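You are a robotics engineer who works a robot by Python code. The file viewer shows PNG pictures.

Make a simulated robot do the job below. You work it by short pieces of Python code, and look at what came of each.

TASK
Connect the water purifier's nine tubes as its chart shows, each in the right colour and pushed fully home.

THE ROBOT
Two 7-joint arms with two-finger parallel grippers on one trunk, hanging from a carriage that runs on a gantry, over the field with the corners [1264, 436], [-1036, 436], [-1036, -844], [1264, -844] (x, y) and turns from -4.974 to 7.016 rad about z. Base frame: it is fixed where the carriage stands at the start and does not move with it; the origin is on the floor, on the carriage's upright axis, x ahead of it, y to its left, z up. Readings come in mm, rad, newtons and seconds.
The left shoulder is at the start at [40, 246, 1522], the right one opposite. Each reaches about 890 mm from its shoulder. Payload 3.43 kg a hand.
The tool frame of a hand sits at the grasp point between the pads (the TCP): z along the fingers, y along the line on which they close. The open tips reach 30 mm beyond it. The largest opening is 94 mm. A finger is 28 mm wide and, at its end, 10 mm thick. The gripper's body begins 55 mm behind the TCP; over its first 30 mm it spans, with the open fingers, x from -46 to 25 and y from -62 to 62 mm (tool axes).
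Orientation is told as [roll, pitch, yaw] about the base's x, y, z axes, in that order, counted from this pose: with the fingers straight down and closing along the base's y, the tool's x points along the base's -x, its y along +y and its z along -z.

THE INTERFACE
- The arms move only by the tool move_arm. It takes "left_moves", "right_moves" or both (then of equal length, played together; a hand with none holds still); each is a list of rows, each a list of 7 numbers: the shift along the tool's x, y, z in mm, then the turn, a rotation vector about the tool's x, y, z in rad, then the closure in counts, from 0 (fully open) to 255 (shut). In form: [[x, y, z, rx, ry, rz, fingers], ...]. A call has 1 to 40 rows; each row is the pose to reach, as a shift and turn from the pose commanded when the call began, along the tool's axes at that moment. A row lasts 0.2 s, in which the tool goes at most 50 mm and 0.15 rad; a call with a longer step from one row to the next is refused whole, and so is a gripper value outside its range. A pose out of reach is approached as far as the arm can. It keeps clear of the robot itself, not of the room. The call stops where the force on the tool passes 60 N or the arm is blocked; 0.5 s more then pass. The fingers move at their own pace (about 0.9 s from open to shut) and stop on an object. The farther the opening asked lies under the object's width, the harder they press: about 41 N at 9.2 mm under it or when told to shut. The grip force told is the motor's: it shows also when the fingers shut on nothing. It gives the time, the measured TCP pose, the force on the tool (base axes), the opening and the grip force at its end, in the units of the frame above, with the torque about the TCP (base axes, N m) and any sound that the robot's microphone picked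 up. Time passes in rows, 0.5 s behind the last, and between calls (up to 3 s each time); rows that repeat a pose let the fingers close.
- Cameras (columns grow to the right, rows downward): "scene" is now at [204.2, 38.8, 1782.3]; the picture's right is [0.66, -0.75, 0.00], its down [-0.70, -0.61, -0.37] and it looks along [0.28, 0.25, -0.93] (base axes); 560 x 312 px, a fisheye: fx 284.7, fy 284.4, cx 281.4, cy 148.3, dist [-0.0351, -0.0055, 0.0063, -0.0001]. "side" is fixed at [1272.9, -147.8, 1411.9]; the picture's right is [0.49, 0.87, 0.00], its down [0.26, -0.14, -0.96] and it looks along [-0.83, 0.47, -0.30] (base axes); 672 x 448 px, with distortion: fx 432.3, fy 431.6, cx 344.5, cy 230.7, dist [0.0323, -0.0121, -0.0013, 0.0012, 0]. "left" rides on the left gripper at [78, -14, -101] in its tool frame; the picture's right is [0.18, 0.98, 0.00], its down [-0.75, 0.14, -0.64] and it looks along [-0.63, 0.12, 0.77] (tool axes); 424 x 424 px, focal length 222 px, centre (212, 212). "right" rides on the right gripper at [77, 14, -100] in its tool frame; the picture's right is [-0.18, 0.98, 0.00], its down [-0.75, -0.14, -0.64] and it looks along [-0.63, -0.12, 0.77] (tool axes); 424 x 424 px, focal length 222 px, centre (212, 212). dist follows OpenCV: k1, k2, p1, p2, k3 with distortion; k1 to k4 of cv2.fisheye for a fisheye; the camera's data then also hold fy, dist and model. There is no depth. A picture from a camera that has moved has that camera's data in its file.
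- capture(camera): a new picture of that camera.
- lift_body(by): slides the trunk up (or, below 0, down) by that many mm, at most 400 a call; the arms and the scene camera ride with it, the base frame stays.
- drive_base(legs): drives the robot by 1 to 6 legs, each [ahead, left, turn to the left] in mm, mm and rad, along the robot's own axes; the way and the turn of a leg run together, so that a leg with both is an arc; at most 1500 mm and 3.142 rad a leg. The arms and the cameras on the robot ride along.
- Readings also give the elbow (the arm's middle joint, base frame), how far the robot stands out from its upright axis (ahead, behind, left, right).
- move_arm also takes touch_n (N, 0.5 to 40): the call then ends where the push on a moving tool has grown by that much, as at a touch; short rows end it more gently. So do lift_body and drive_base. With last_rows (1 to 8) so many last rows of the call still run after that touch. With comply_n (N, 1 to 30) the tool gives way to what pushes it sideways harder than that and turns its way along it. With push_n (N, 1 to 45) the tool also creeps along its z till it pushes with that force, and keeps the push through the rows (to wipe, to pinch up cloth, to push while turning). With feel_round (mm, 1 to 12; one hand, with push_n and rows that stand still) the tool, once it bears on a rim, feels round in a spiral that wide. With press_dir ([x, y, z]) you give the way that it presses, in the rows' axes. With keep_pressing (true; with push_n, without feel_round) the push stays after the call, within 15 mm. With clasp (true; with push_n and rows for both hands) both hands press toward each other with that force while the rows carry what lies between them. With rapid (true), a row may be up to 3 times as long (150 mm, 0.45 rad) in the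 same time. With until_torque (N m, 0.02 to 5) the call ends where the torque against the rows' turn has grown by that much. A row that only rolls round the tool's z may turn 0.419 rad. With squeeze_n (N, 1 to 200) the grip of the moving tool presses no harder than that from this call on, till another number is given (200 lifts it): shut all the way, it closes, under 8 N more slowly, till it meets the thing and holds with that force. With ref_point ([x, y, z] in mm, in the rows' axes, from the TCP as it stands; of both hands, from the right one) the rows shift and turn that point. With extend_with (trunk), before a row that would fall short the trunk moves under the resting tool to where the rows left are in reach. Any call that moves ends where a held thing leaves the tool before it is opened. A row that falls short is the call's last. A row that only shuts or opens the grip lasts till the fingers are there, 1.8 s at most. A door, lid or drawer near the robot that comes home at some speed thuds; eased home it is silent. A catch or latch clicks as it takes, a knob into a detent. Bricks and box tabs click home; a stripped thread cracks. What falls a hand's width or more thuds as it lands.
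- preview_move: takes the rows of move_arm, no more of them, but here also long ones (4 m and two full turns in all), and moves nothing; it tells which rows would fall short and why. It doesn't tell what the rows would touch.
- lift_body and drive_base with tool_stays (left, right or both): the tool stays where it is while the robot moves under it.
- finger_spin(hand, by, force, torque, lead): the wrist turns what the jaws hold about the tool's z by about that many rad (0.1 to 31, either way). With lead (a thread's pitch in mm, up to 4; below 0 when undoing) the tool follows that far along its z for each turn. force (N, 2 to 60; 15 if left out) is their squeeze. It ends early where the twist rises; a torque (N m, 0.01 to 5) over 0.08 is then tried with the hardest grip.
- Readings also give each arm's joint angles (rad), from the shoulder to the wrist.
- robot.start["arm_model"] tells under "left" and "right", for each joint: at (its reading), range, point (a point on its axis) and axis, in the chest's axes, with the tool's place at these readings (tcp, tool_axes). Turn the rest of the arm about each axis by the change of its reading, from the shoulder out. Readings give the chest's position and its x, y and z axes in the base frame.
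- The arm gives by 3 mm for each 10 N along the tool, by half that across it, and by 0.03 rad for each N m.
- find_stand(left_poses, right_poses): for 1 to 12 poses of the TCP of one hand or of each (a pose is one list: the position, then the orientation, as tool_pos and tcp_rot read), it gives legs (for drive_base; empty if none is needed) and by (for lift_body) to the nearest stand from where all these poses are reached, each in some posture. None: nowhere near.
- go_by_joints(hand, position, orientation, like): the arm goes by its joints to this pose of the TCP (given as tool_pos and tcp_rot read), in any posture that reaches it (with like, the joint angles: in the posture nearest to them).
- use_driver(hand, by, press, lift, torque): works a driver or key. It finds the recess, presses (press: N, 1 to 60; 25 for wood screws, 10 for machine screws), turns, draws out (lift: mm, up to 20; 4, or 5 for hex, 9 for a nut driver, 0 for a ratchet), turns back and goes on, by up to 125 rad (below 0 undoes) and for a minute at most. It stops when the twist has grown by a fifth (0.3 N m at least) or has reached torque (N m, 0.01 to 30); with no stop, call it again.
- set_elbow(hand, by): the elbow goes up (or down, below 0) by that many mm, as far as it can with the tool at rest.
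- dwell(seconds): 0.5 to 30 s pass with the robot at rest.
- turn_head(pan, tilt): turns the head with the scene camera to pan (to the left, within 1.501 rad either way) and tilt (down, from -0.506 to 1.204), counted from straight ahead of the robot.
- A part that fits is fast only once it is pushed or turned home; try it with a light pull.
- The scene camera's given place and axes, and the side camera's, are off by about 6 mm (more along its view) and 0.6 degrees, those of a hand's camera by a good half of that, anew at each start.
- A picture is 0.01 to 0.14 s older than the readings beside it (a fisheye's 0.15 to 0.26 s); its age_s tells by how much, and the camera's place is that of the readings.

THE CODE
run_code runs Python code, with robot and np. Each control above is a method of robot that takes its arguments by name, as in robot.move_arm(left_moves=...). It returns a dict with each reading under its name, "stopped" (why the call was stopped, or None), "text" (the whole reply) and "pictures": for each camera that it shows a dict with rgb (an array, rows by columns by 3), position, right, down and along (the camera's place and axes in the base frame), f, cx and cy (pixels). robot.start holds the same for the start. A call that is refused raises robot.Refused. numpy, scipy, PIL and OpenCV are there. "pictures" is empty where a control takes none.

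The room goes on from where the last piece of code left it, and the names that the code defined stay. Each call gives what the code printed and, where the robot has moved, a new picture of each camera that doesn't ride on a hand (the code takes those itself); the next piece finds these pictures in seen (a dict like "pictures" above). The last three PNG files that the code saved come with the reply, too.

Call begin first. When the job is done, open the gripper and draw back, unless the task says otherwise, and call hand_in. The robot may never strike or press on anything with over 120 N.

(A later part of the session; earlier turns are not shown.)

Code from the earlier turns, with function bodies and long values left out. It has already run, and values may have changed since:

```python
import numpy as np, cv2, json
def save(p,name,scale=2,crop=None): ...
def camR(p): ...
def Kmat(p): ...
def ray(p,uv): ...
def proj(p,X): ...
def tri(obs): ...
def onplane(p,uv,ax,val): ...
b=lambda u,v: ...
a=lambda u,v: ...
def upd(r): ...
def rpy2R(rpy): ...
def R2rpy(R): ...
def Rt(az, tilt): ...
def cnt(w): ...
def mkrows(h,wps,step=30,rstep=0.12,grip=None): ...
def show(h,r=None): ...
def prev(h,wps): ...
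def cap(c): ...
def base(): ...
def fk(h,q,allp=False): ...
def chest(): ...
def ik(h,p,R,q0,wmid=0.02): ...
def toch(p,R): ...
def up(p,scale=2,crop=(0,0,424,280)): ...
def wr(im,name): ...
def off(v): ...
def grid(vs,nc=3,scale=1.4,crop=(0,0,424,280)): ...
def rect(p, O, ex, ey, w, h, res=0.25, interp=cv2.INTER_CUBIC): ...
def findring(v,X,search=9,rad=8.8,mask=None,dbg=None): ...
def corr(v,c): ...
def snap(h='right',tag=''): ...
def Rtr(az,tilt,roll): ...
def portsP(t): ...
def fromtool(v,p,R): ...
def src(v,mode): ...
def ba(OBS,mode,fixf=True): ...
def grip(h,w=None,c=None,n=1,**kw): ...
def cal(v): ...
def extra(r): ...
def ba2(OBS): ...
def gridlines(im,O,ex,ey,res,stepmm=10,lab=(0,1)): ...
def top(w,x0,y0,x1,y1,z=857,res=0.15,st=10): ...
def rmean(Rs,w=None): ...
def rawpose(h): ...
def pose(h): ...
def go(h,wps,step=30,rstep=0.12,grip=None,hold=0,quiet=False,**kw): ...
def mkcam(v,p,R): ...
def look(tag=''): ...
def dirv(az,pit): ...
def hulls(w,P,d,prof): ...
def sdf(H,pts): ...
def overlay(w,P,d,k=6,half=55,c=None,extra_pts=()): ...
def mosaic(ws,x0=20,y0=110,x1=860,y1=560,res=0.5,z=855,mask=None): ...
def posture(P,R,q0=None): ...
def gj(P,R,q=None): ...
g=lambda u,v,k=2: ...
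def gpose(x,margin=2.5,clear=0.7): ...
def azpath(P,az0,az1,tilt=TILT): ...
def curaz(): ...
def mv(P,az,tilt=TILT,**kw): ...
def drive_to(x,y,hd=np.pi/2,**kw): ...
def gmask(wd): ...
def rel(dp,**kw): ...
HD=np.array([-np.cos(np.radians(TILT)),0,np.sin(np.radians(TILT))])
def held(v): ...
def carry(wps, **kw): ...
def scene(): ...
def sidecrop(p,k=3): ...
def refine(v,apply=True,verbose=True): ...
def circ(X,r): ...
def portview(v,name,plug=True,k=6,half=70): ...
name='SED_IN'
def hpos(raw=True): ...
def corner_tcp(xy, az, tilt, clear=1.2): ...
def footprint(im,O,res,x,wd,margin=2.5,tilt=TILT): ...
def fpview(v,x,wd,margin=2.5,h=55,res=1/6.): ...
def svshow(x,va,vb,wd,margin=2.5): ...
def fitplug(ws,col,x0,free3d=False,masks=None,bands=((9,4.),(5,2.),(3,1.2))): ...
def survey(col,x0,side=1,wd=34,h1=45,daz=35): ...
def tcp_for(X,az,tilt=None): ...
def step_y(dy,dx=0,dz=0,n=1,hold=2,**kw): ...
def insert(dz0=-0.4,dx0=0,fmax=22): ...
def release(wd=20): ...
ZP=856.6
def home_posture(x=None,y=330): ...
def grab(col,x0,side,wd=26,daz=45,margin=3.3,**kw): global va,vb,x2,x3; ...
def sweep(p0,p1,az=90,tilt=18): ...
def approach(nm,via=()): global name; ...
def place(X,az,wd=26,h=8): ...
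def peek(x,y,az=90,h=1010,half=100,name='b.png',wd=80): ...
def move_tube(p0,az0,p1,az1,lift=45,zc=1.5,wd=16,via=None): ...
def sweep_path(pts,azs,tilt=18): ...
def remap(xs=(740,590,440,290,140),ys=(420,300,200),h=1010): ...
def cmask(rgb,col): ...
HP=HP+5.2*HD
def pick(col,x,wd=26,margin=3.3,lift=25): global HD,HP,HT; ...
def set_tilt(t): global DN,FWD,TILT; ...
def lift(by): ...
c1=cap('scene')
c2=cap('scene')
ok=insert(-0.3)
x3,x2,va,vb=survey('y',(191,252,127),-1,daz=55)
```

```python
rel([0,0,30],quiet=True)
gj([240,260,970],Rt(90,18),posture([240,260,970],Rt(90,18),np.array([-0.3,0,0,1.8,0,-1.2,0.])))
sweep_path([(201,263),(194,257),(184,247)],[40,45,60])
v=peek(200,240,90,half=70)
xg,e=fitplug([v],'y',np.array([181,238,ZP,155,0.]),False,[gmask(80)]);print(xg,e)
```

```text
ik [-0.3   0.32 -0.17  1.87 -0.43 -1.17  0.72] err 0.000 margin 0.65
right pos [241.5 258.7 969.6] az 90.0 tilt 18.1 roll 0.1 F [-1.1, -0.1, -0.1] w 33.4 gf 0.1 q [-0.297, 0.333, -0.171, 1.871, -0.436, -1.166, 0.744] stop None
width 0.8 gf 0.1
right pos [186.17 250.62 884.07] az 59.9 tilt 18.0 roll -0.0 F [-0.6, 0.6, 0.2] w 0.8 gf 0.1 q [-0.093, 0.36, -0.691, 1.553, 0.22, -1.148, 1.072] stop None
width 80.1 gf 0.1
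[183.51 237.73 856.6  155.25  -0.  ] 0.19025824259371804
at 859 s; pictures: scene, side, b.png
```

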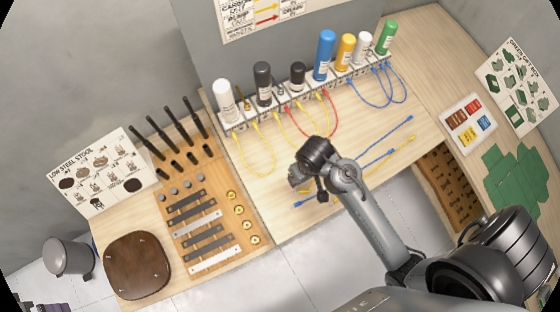

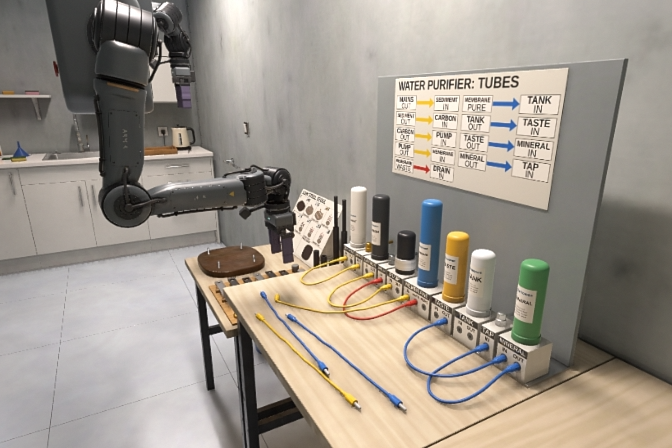

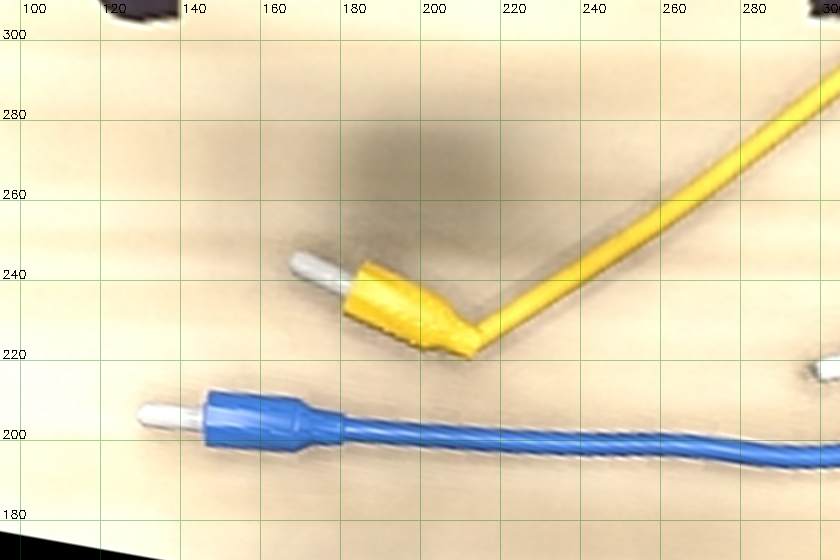

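```python
ok=grab('y',(183.5,237.7,155),-1,wd=19,daz=50)
if ok:
    carry([([185,280,920],185)],step=15,quiet=True)
    drive_to(60,0,tool_stays='right')
    v=look();wr(up(v,2),'c.png')
    carry([([250,380,955],145)],step=15,quiet=True)
    drive_to(150,40,tool_stays='right')
    v=approach('PUMP_OUT',[([340,455,945],105)])
```

```text
width 33.8 gf 0.1
right pos [201.87 230.1  911.57] az 155.5 tilt 18.0 roll 0.1 F [-0.3, -0.1, -0.2] w 33.8 gf 0.0 q [-0.15, 0.401, -0.227, 1.595, -0.956, -0.846, 0.086] stop None
view a [183.43 238.3  856.6  155.48  -0.  ] 0.11 
3d     [183.38 238.04 857.14 155.95   1.02] 0.14 
flat b [182.93 238.41 856.6  155.66  -0.  ] 0.16
width 18.8 gf 0.1
low fit [183.94 238.37 856.6  155.39  -0.  ] 0.16
  >> stopped in row 10 (right hand): the force on the tool changed by as much as was asked; the commanded pose now lies on the row's line, as far along as the tool got
touch z 883.2 (table at 882.9)
last fit [181.63 238.95 856.6  156.58  -0.  ] 0.20
HP [-16.38   0.13  33.36] margin 5.8
width 12.1 gf 40.9
right pos [205.03 227.92 908.33] az 155.4 tilt 18.0 roll 0.1 F [-0.4, -0.1, -0.5] w 12.1 gf 40.7 q [-0.155, 0.41, -0.23, 1.592, -0.948, -0.834, 0.082] stop None
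base [59.    0.5   1.57] None
base [157.3   36.     1.57] None
right pos [374.77 478.3  913.16] az 90.0 tilt 18.0 roll -0.0 F [-0.2, 0.2, -0.2] w 12.1 gf 40.8 q [-0.023, 0.328, -0.36, 1.501, -0.339, -1.04, 0.75] stop None
rings [('MEM_PURE', [-0.3, -0.0])] shift [ 0.19 -0.1   0.1 ]
plug-port [  0.7  -22.29   0.37] [ 0.  1. -0.]
at 885 s; pictures: scene, side, a.png, c.png, b.png
```

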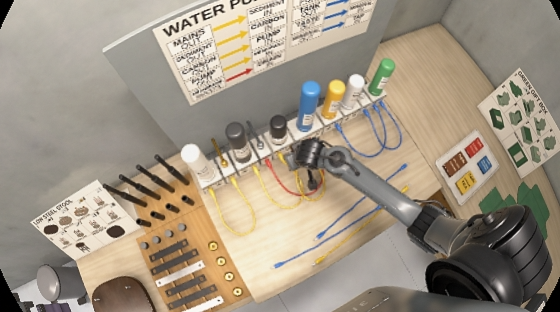

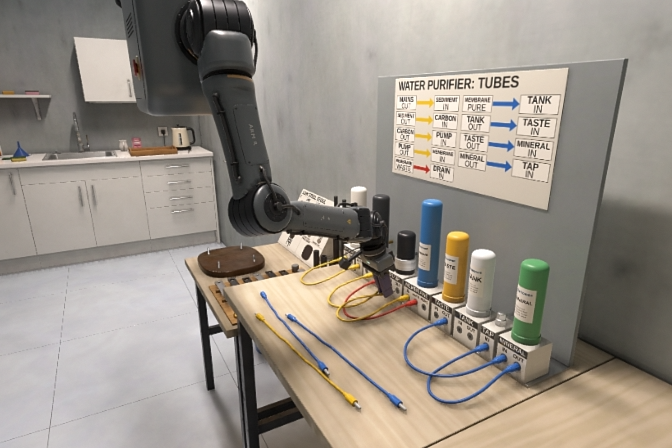

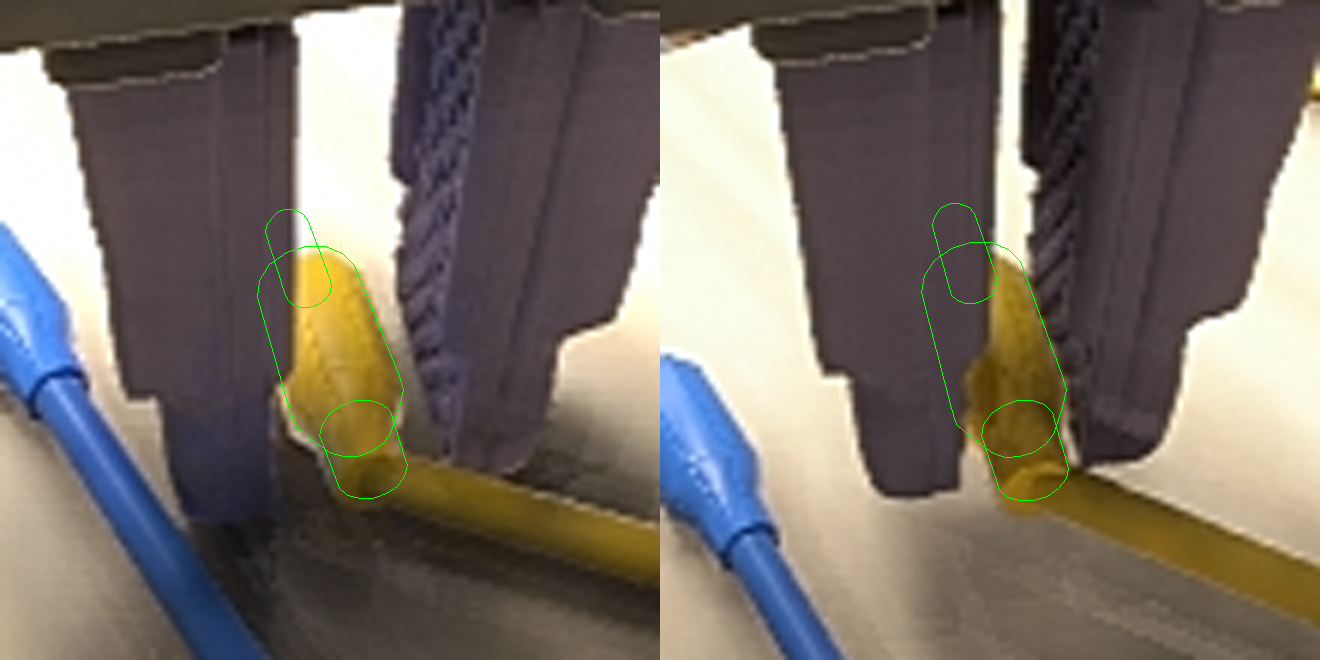

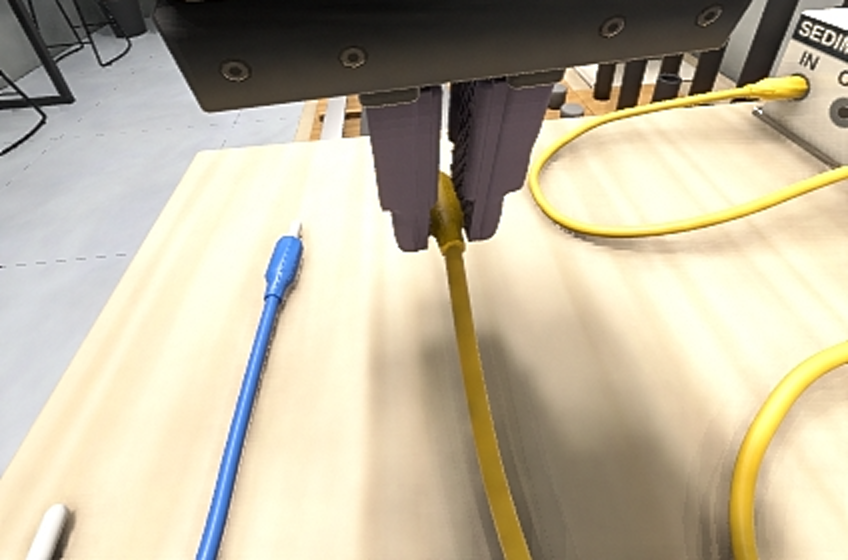

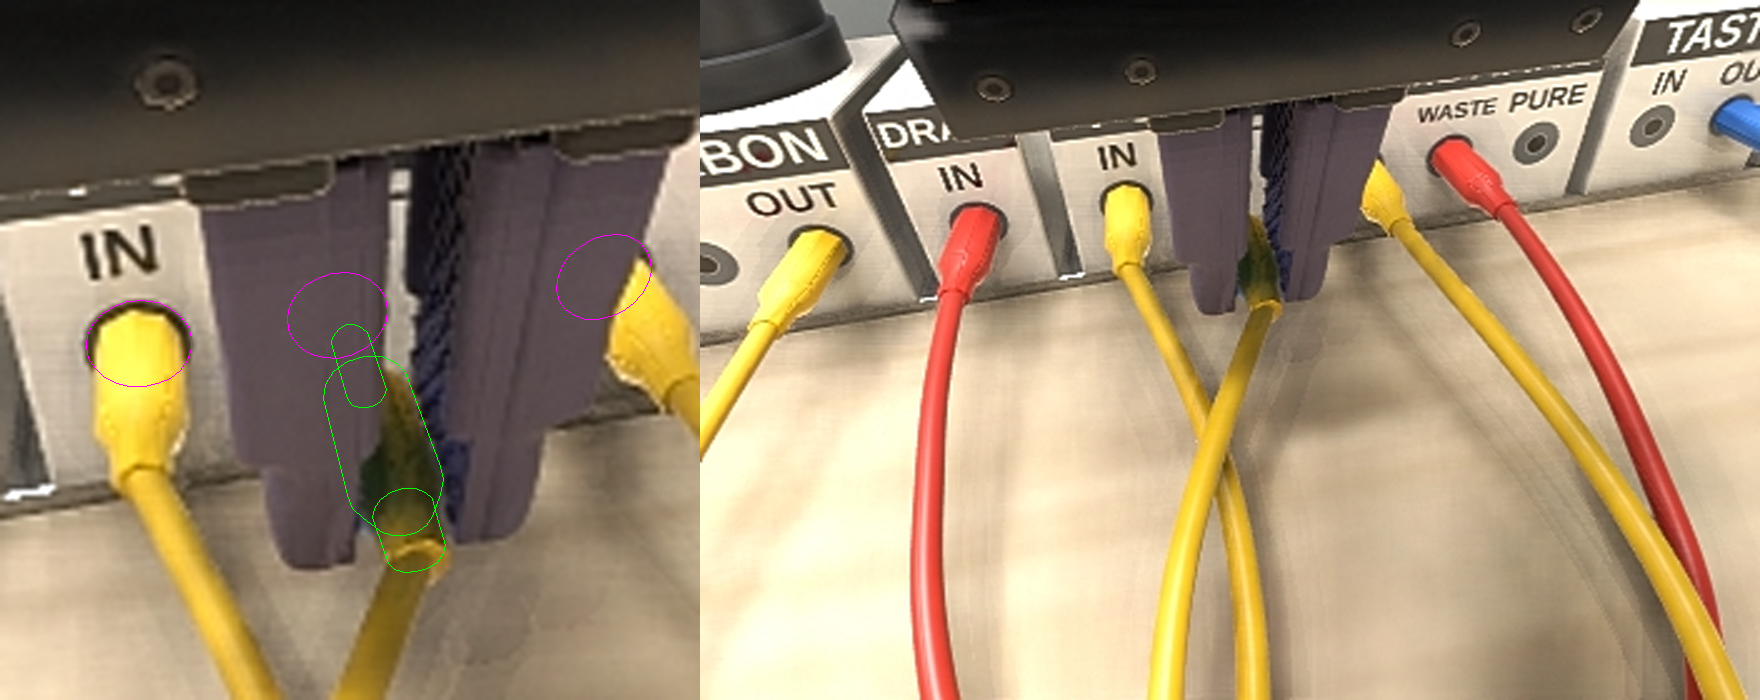

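```python
HP=HP-1.3*HD
ok=insert(-0.2)
v=look();wr(np.hstack([portview(v,name,k=5),up(v,2.5)]),'a.png')
```

```text
rel [ -0.1 -16.7   0.3] F [-0.1, 0.2, 0.0] Tx -0.03 w 12.1
  rel [ -0.8 -15.5   1.1] F [-0.5, 0.1, -0.4] Tx 0.03 w 12.1
  rel [  0.5 -13.9  -0.7] F [-0.1, 0.5, -0.7] Tx -0.01 w 12.0
  rel [  1.2 -10.2  -1.4] F [1.4, -1.9, 0.2] Tx -0.03 w 12.0
  rel [ 0.4 -9.6 -1.3] F [0.4, -4.2, 2.3] Tx -0.03 w 12.0
  rel [ 0.8 -4.5 -1.6] F [1.2, -2.9, 0.3] Tx -0.02 w 12.0
  rel [ 0.3 -4.2 -0.7] F [1.3, -5.3, 2.1] Tx -0.09 w 12.0
  rel [-0.2 -2.8 -0.6] F [1.7, -8.5, 2.7] Tx -0.09 w 12.0
  rel [-0.3 -2.3  0.4] F [1.2, -10.3, 3.6] Tx -0.14 w 12.0
  rel [-0.3 -2.   0.3] F [2.2, -11.2, 5.8] Tx -0.06 w 12.0
  rel [ 0.3  0.7 -0.2] F [2.0, -8.5, 2.0] Tx -0.17 w 12.0 heard: snap
  rel [-0.   0.8 -0.1] F [1.1, -11.8, 5.7] Tx -0.14 w 12.0
  rel [-0.   0.9 -0. ] F [0.6, -17.0, 5.1] Tx -0.12 w 12.0
  rel [-0.1  0.9 -0.1] F [0.3, -1.6, -0.1] Tx -0.05 w 12.0
  rel [-0.1  0.9 -0. ] F [0.0, -0.1, -1.0] Tx -0.06 w 12.0
  rel [ 0.1  0.9 -0. ] F [0.2, 3.9, -2.3] Tx 0.0 w 12.0
  rel [-0.   0.9 -0.1] F [0.2, 0.0, -0.1] Tx 0.04 w 12.0
SNAP; depth 0.9; pull 3.9 N moved 0.0
at 898 s; pictures: scene, side, a.png
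```

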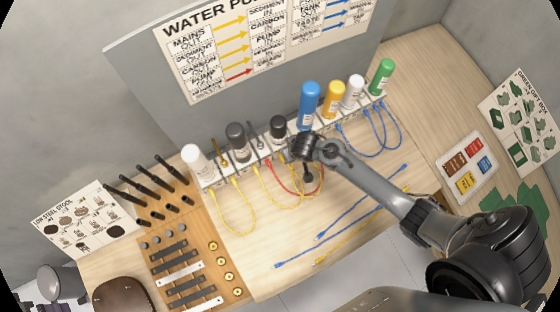

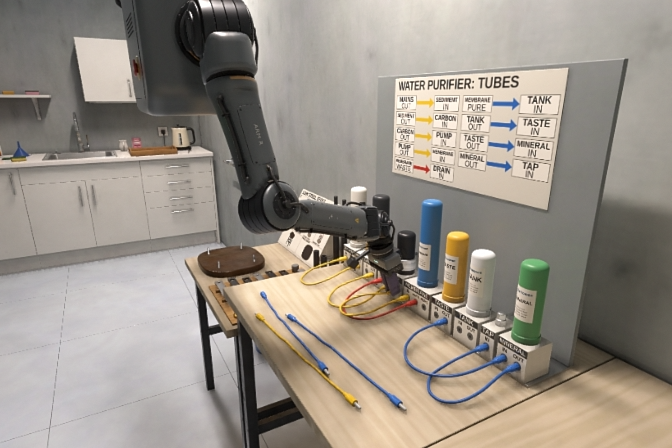

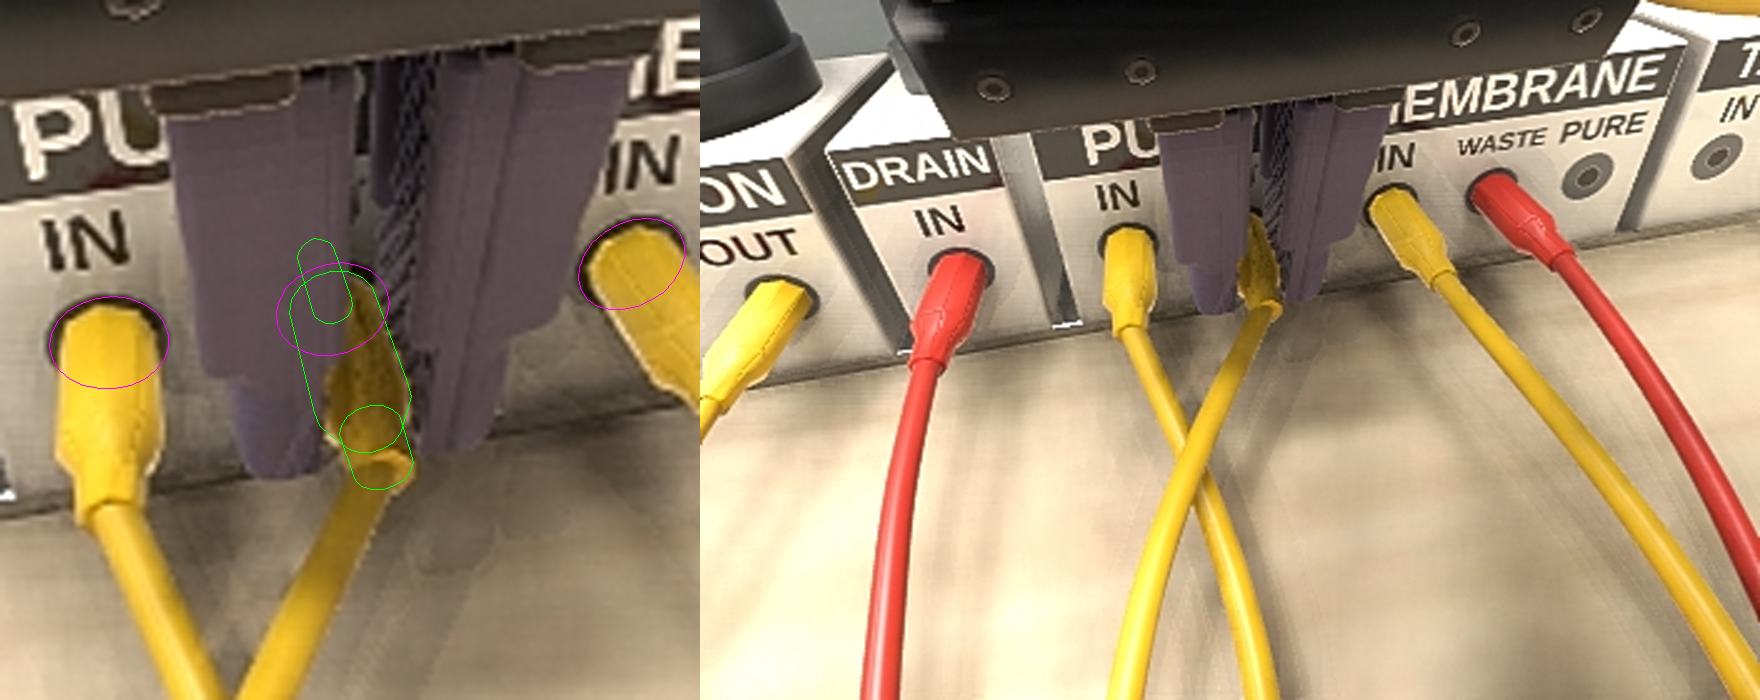

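```python
release(18)
mv([450,380,1000],90,quiet=True)
drive_to(380,-90)
v=peek(670,250,90,h=1040,half=110)
```

```text
width 18.0 gf 0.1
base [372.8  -90.3    1.57] None
width 79.3 gf 0.0
at 908 s; pictures: scene, side, b.png
```

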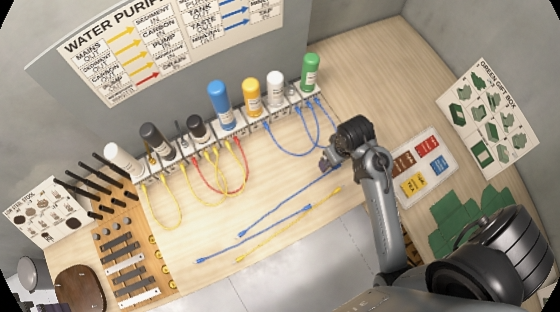

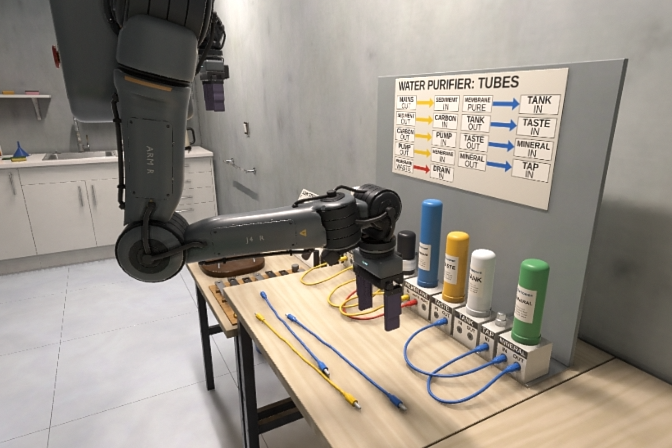

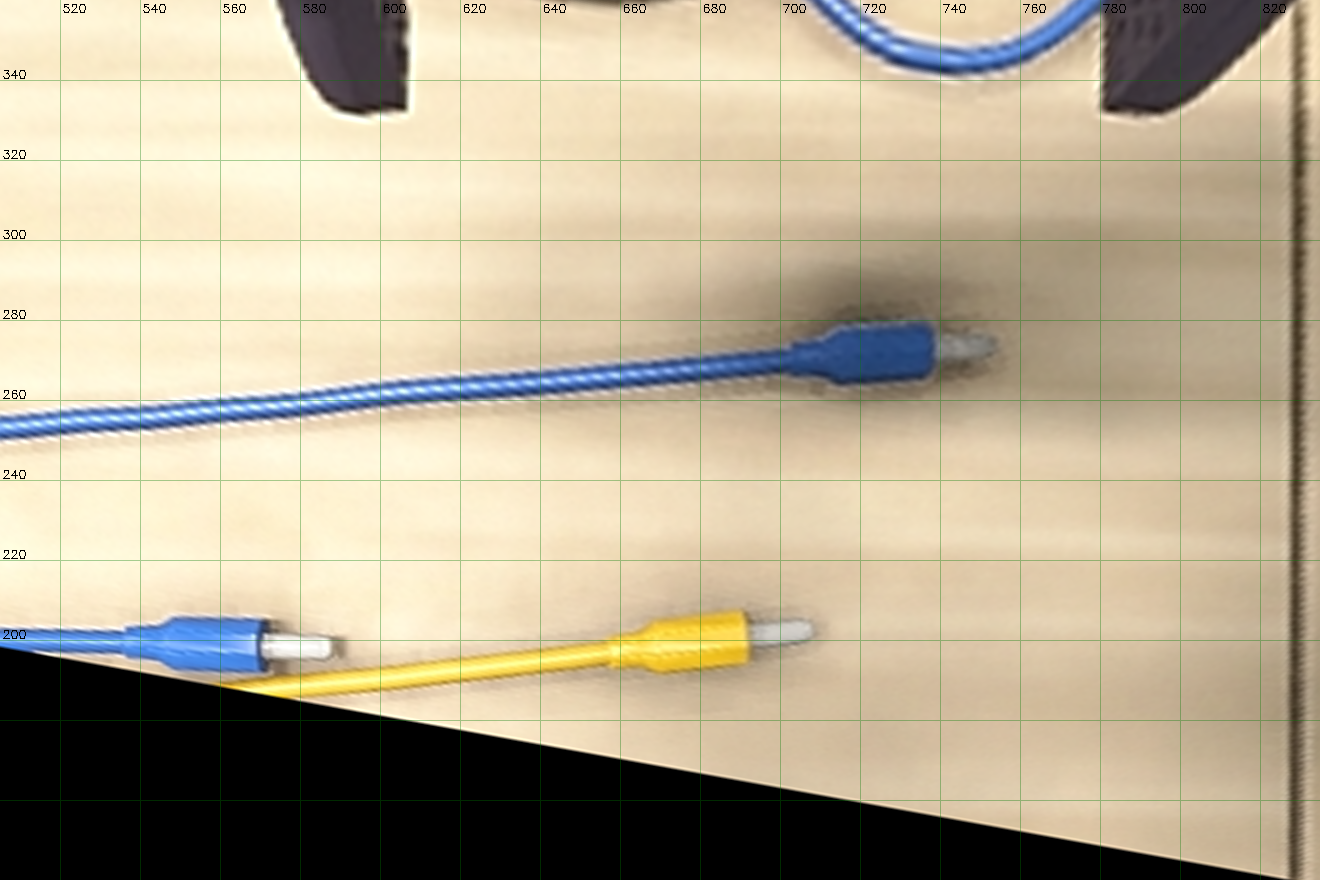

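```python
ok=grab('b',(737,272,4),1)
if ok:
    carry([([745,330,935],8)],step=15,quiet=True)
    drive_to(400,30,tool_stays='right')
    v=approach('TANK_OUT',[([765,440,940],20),([690,465,935],60)])
```

```text
width 33.6 gf 0.1
right pos [716.   271.39 911.37] az 4.1 tilt 18.0 roll 0.1 F [0.0, -0.3, 0.3] w 33.6 gf 0.1 q [-0.119, 0.136, -0.215, 1.496, 0.878, -1.3, 0.876] stop None
view a [736.1  272.79 856.6    4.22  -0.  ] 0.09 
3d     [734.35 271.7  858.47   4.55  -2.47] 0.11 
flat b [735.89 271.24 856.6    4.2   -0.  ] 0.10
width 26.4 gf 0.0
low fit [734.67 272.09 856.6    4.26  -0.  ] 0.10
  >> stopped in row 11 (right hand): the force on the tool changed by as much as was asked; the commanded pose now lies on the row's line, as far along as the tool got
touch z 883.1 (table at 882.9)
last fit [734.81 271.97 856.6    3.93  -0.  ] 0.17
HP [-16.42  -0.08  33.33] margin 4.3
width 11.9 gf 40.8
right pos [709.4  270.7  908.17] az 4.4 tilt 17.9 roll -0.1 F [-0.4, -0.1, -0.3] w 11.9 gf 40.7 q [-0.117, 0.124, -0.222, 1.482, 0.885, -1.292, 0.867] stop None
base [402.1   31.1    1.57] None
right pos [654.8  477.14 913.54] az 90.0 tilt 18.0 roll -0.0 F [-0.9, -0.4, 0.0] w 11.9 gf 41.4 q [-0.103, 0.042, -0.012, 1.503, -0.065, -1.084, 0.087] stop None
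rings [('TASTE_IN', [0.1, 0.0])] shift [-0.1  -0.04  0.02]
plug-port [  0.82 -23.8    0.64] [0. 1. 0.]
at 931 s; pictures: scene, side, c.png, a.png, b.png
```

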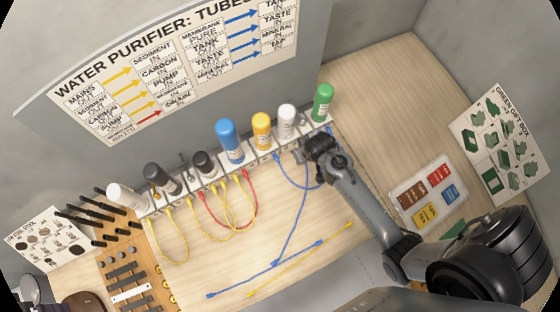

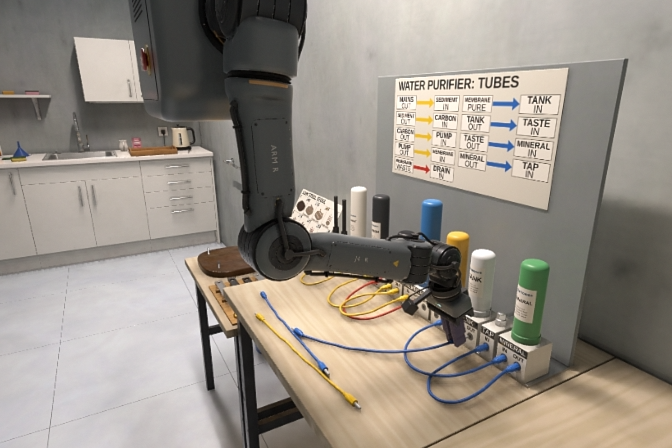

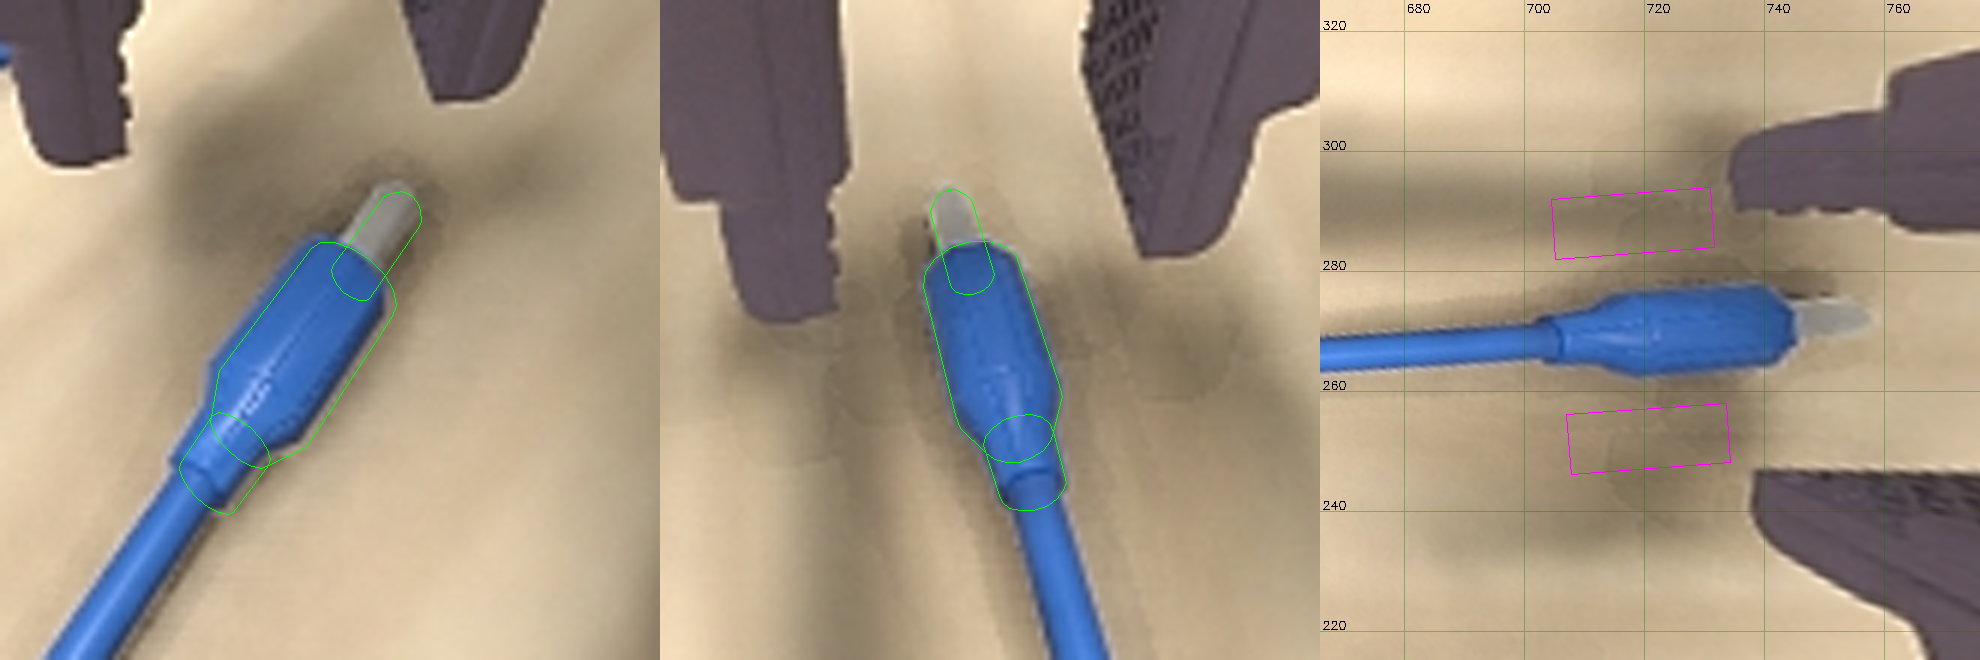

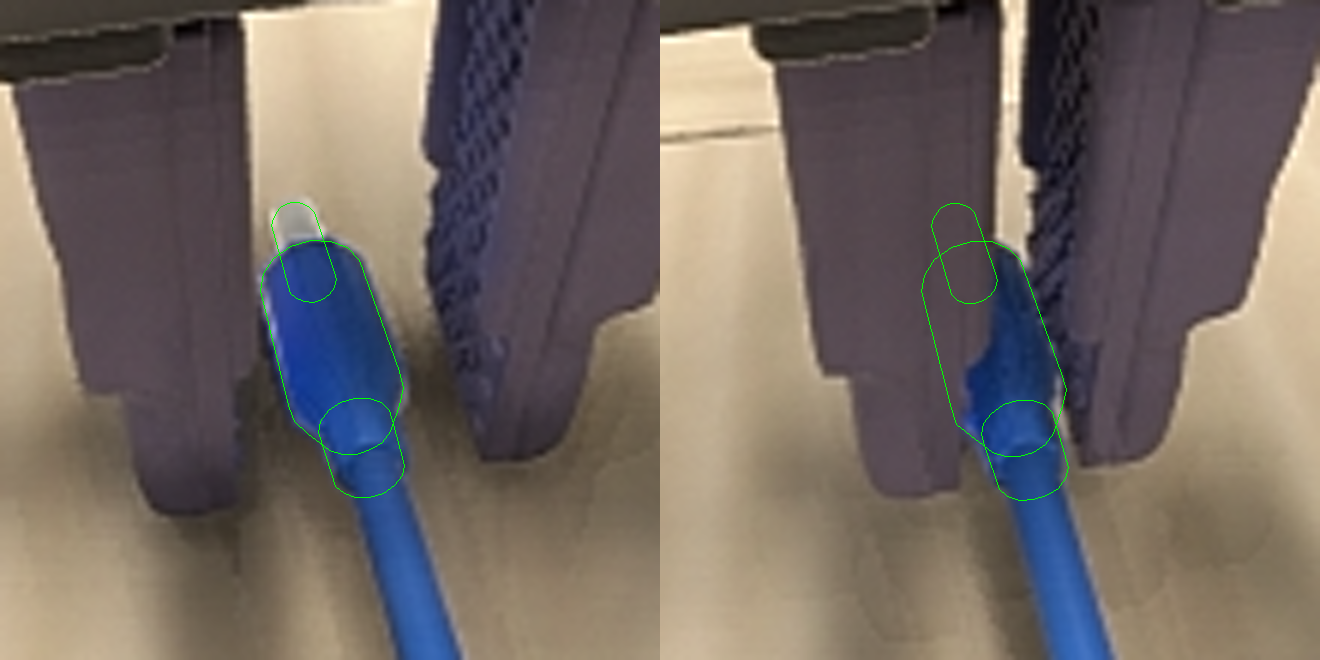

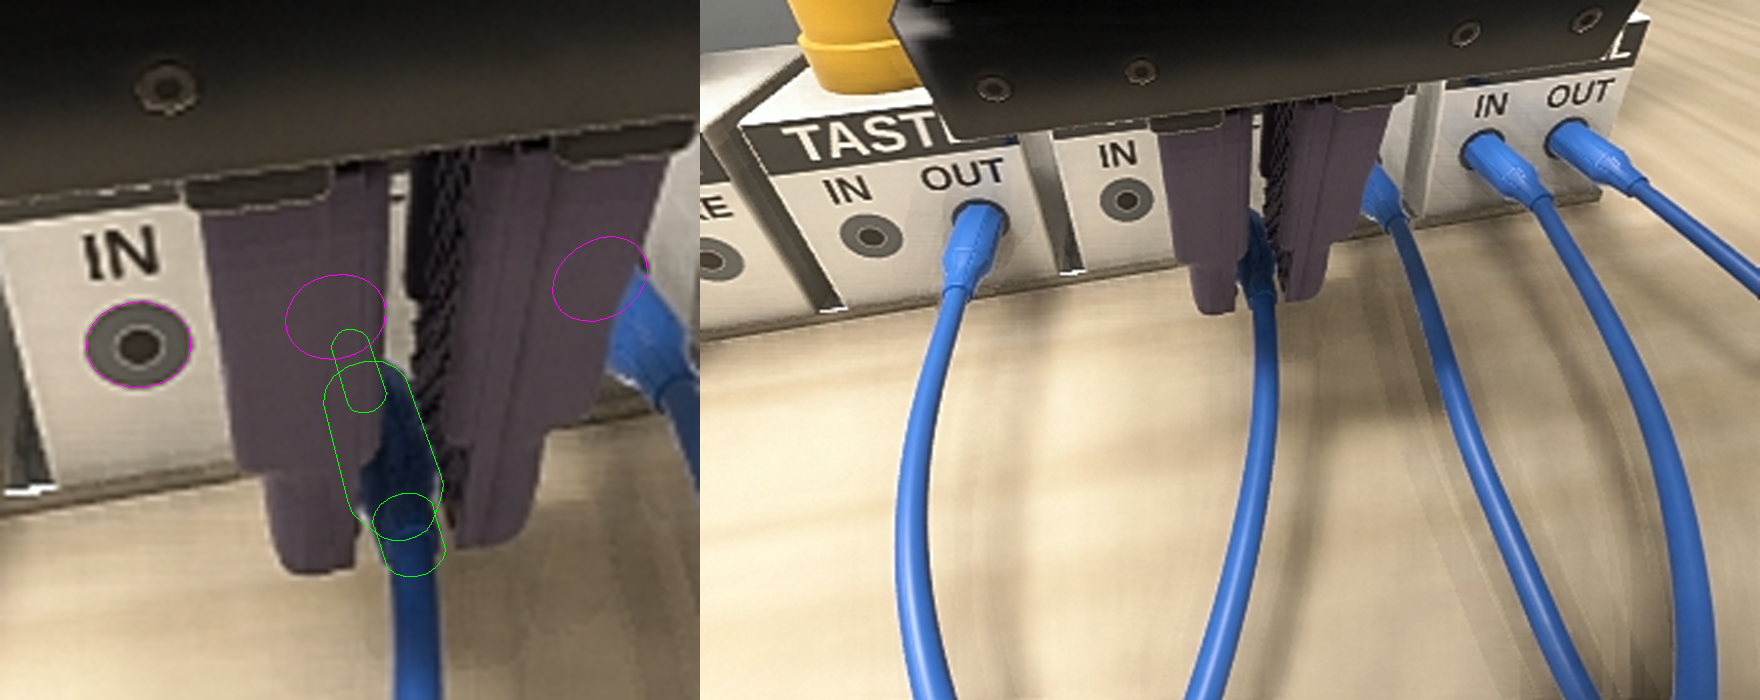

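```python
ok=insert(-0.3)
if ok:
    release(18)
    mv([620,380,1000],90,quiet=True)
    drive_to(230,-130)
    v=peek(450,220,90,h=1040,half=110)
else:
    v=look();wr(portview(v,name),'a.png')
```

```text
rel [  0.4 -17.4  -0.5] F [-0.2, -0.4, 0.5] Tx 0.0 w 11.9
  rel [  0.8 -15.1   0.1] F [-1.0, 0.1, -0.5] Tx 0.0 w 11.9
  rel [ -0.8 -13.3  -0.5] F [-0.4, -1.3, -0.7] Tx -0.05 w 11.9
  rel [  1.  -11.6   0.5] F [-0.6, -3.3, 0.3] Tx -0.08 w 11.9
  rel [ 0.7 -8.1 -1. ] F [-1.7, -3.0, 0.5] Tx -0.03 w 11.9
  rel [ 1.1 -7.2 -0.7] F [-0.2, -4.1, 2.2] Tx -0.02 w 11.9
  rel [ 0.5 -6.8 -1.2] F [-0.4, -7.7, 3.8] Tx -0.02 w 11.9
  rel [ 0.5 -5.1 -0.1] F [-0.9, -11.3, 4.6] Tx -0.09 w 11.9
  rel [ 1.1 -1.3 -0.7] F [-0.6, -10.2, 4.2] Tx -0.06 w 11.9 heard: snap
  rel [ 0.1 -1.3 -1.7] F [-1.7, -11.1, 4.9] Tx -0.06 w 11.9
  rel [ 0.1 -1.2 -1.7] F [-2.6, -16.0, 6.4] Tx -0.08 w 11.9
  rel [-0.  -1.2 -1.7] F [0.8, -0.3, -0.1] Tx -0.08 w 11.9
  rel [-0.  -1.2 -1.7] F [0.8, 5.5, -4.4] Tx -0.02 w 11.9
  rel [ 0.1 -1.3 -1.8] F [-0.2, -0.6, 0.7] Tx 0.04 w 11.9
SNAP; depth -1.2; pull 5.5 N moved 0.0
width 18.0 gf 0.1
  !! off target by [0.5 2.1 2.5]
base [ 232.1  -131.2     1.57] None
width 80.0 gf 0.0
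at 950 s; pictures: scene, side, b.png
```

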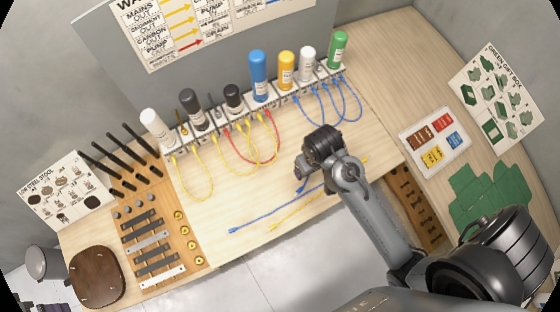

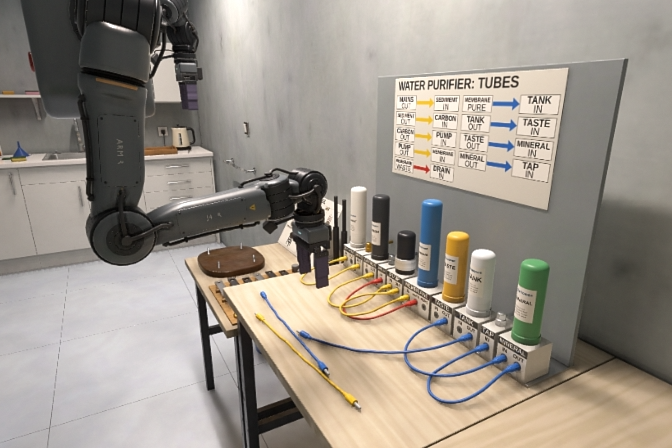

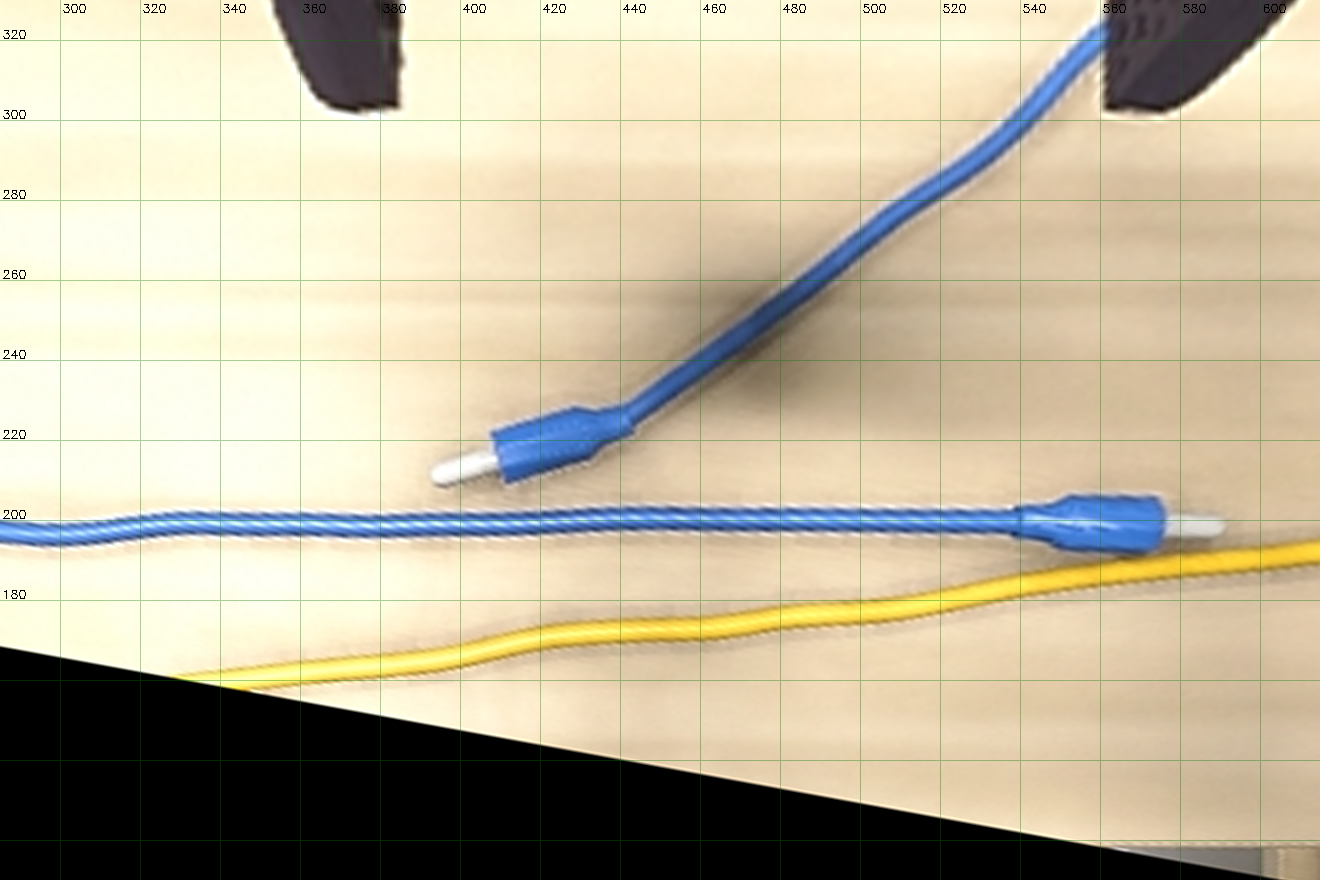

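```python
sweep_path([(483,233),(459,265)],[37,37])
v=peek(420,250,90,h=1020,half=80)
```

```text
width 1.6 gf 0.0
right pos [462.5  267.66 883.87] az 37.0 tilt 18.0 roll 0.1 F [-0.1, -0.2, 0.2] w 1.6 gf 0.0 q [-0.063, 0.145, -0.445, 1.401, 0.541, -1.166, 0.874] stop None
width 80.1 gf 0.1
at 965 s; pictures: scene, side, b.png
```

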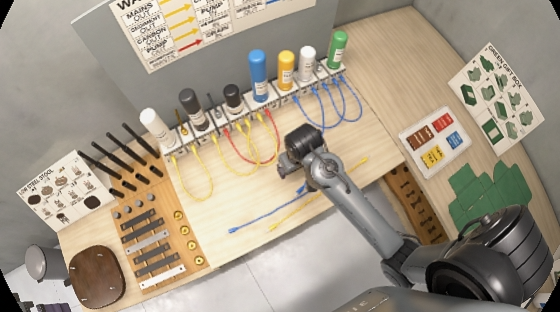

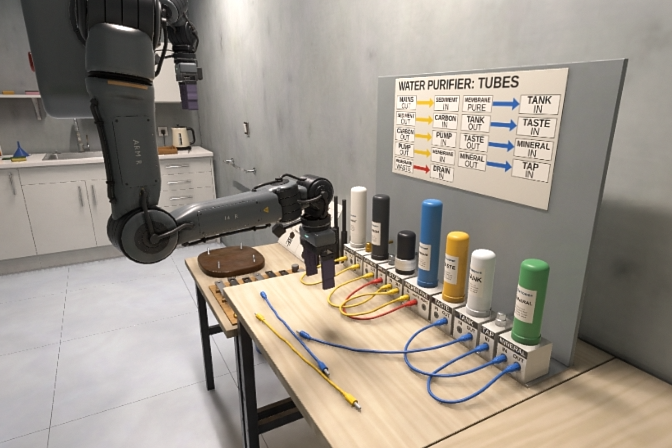

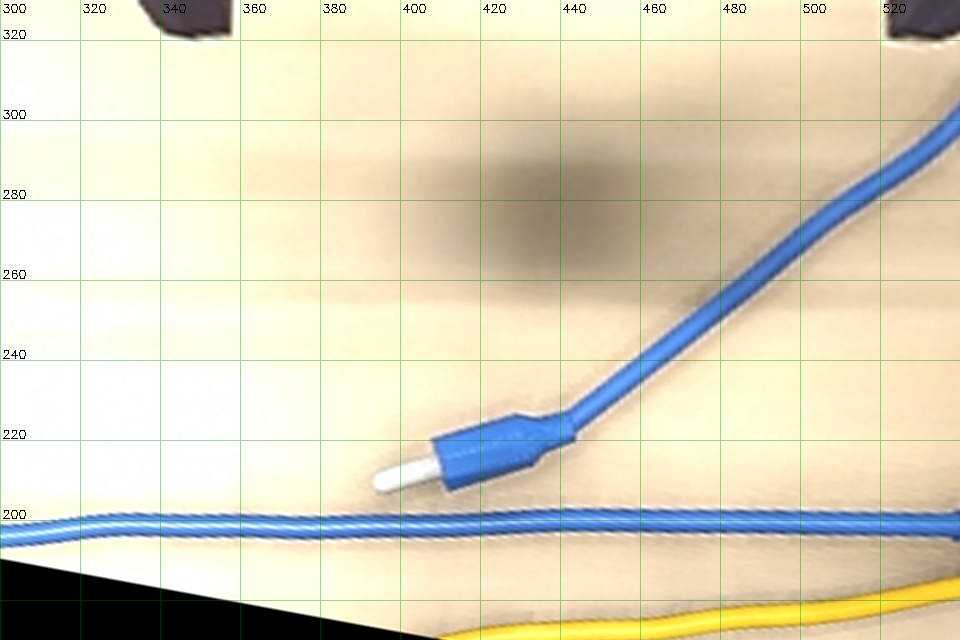

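```python
sweep((370,213),(370,184))
x3,x2,va,vb=survey('b',(410,214,195),-1,daz=50)
svshow(x2,va,vb,20,3.3)
```

```text
width 2.0 gf 0.1
right pos [370.09 187.69 883.89] az 90.1 tilt 18.2 roll -0.0 F [-0.6, 0.1, -0.1] w 2.0 gf 0.0 q [-0.283, 0.236, -0.567, 1.634, 0.264, -0.991, 0.368] stop None
width 33.9 gf 0.0
right pos [427.78 220.27 911.53] az -164.6 tilt 17.9 roll -0.0 F [0.1, 1.2, 0.2] w 33.9 gf 0.0 q [0.086, 0.377, -0.283, 1.363, -1.3, -0.843, -0.347] stop None
view a [408.28 214.9  856.6  195.42   0.  ] 0.11 
3d     [408.86 214.28 857.37 195.    -1.88] 0.12 
flat b [407.7  213.86 856.6  195.87  -0.  ] 0.11
at 978 s; pictures: scene, side, a.png
```

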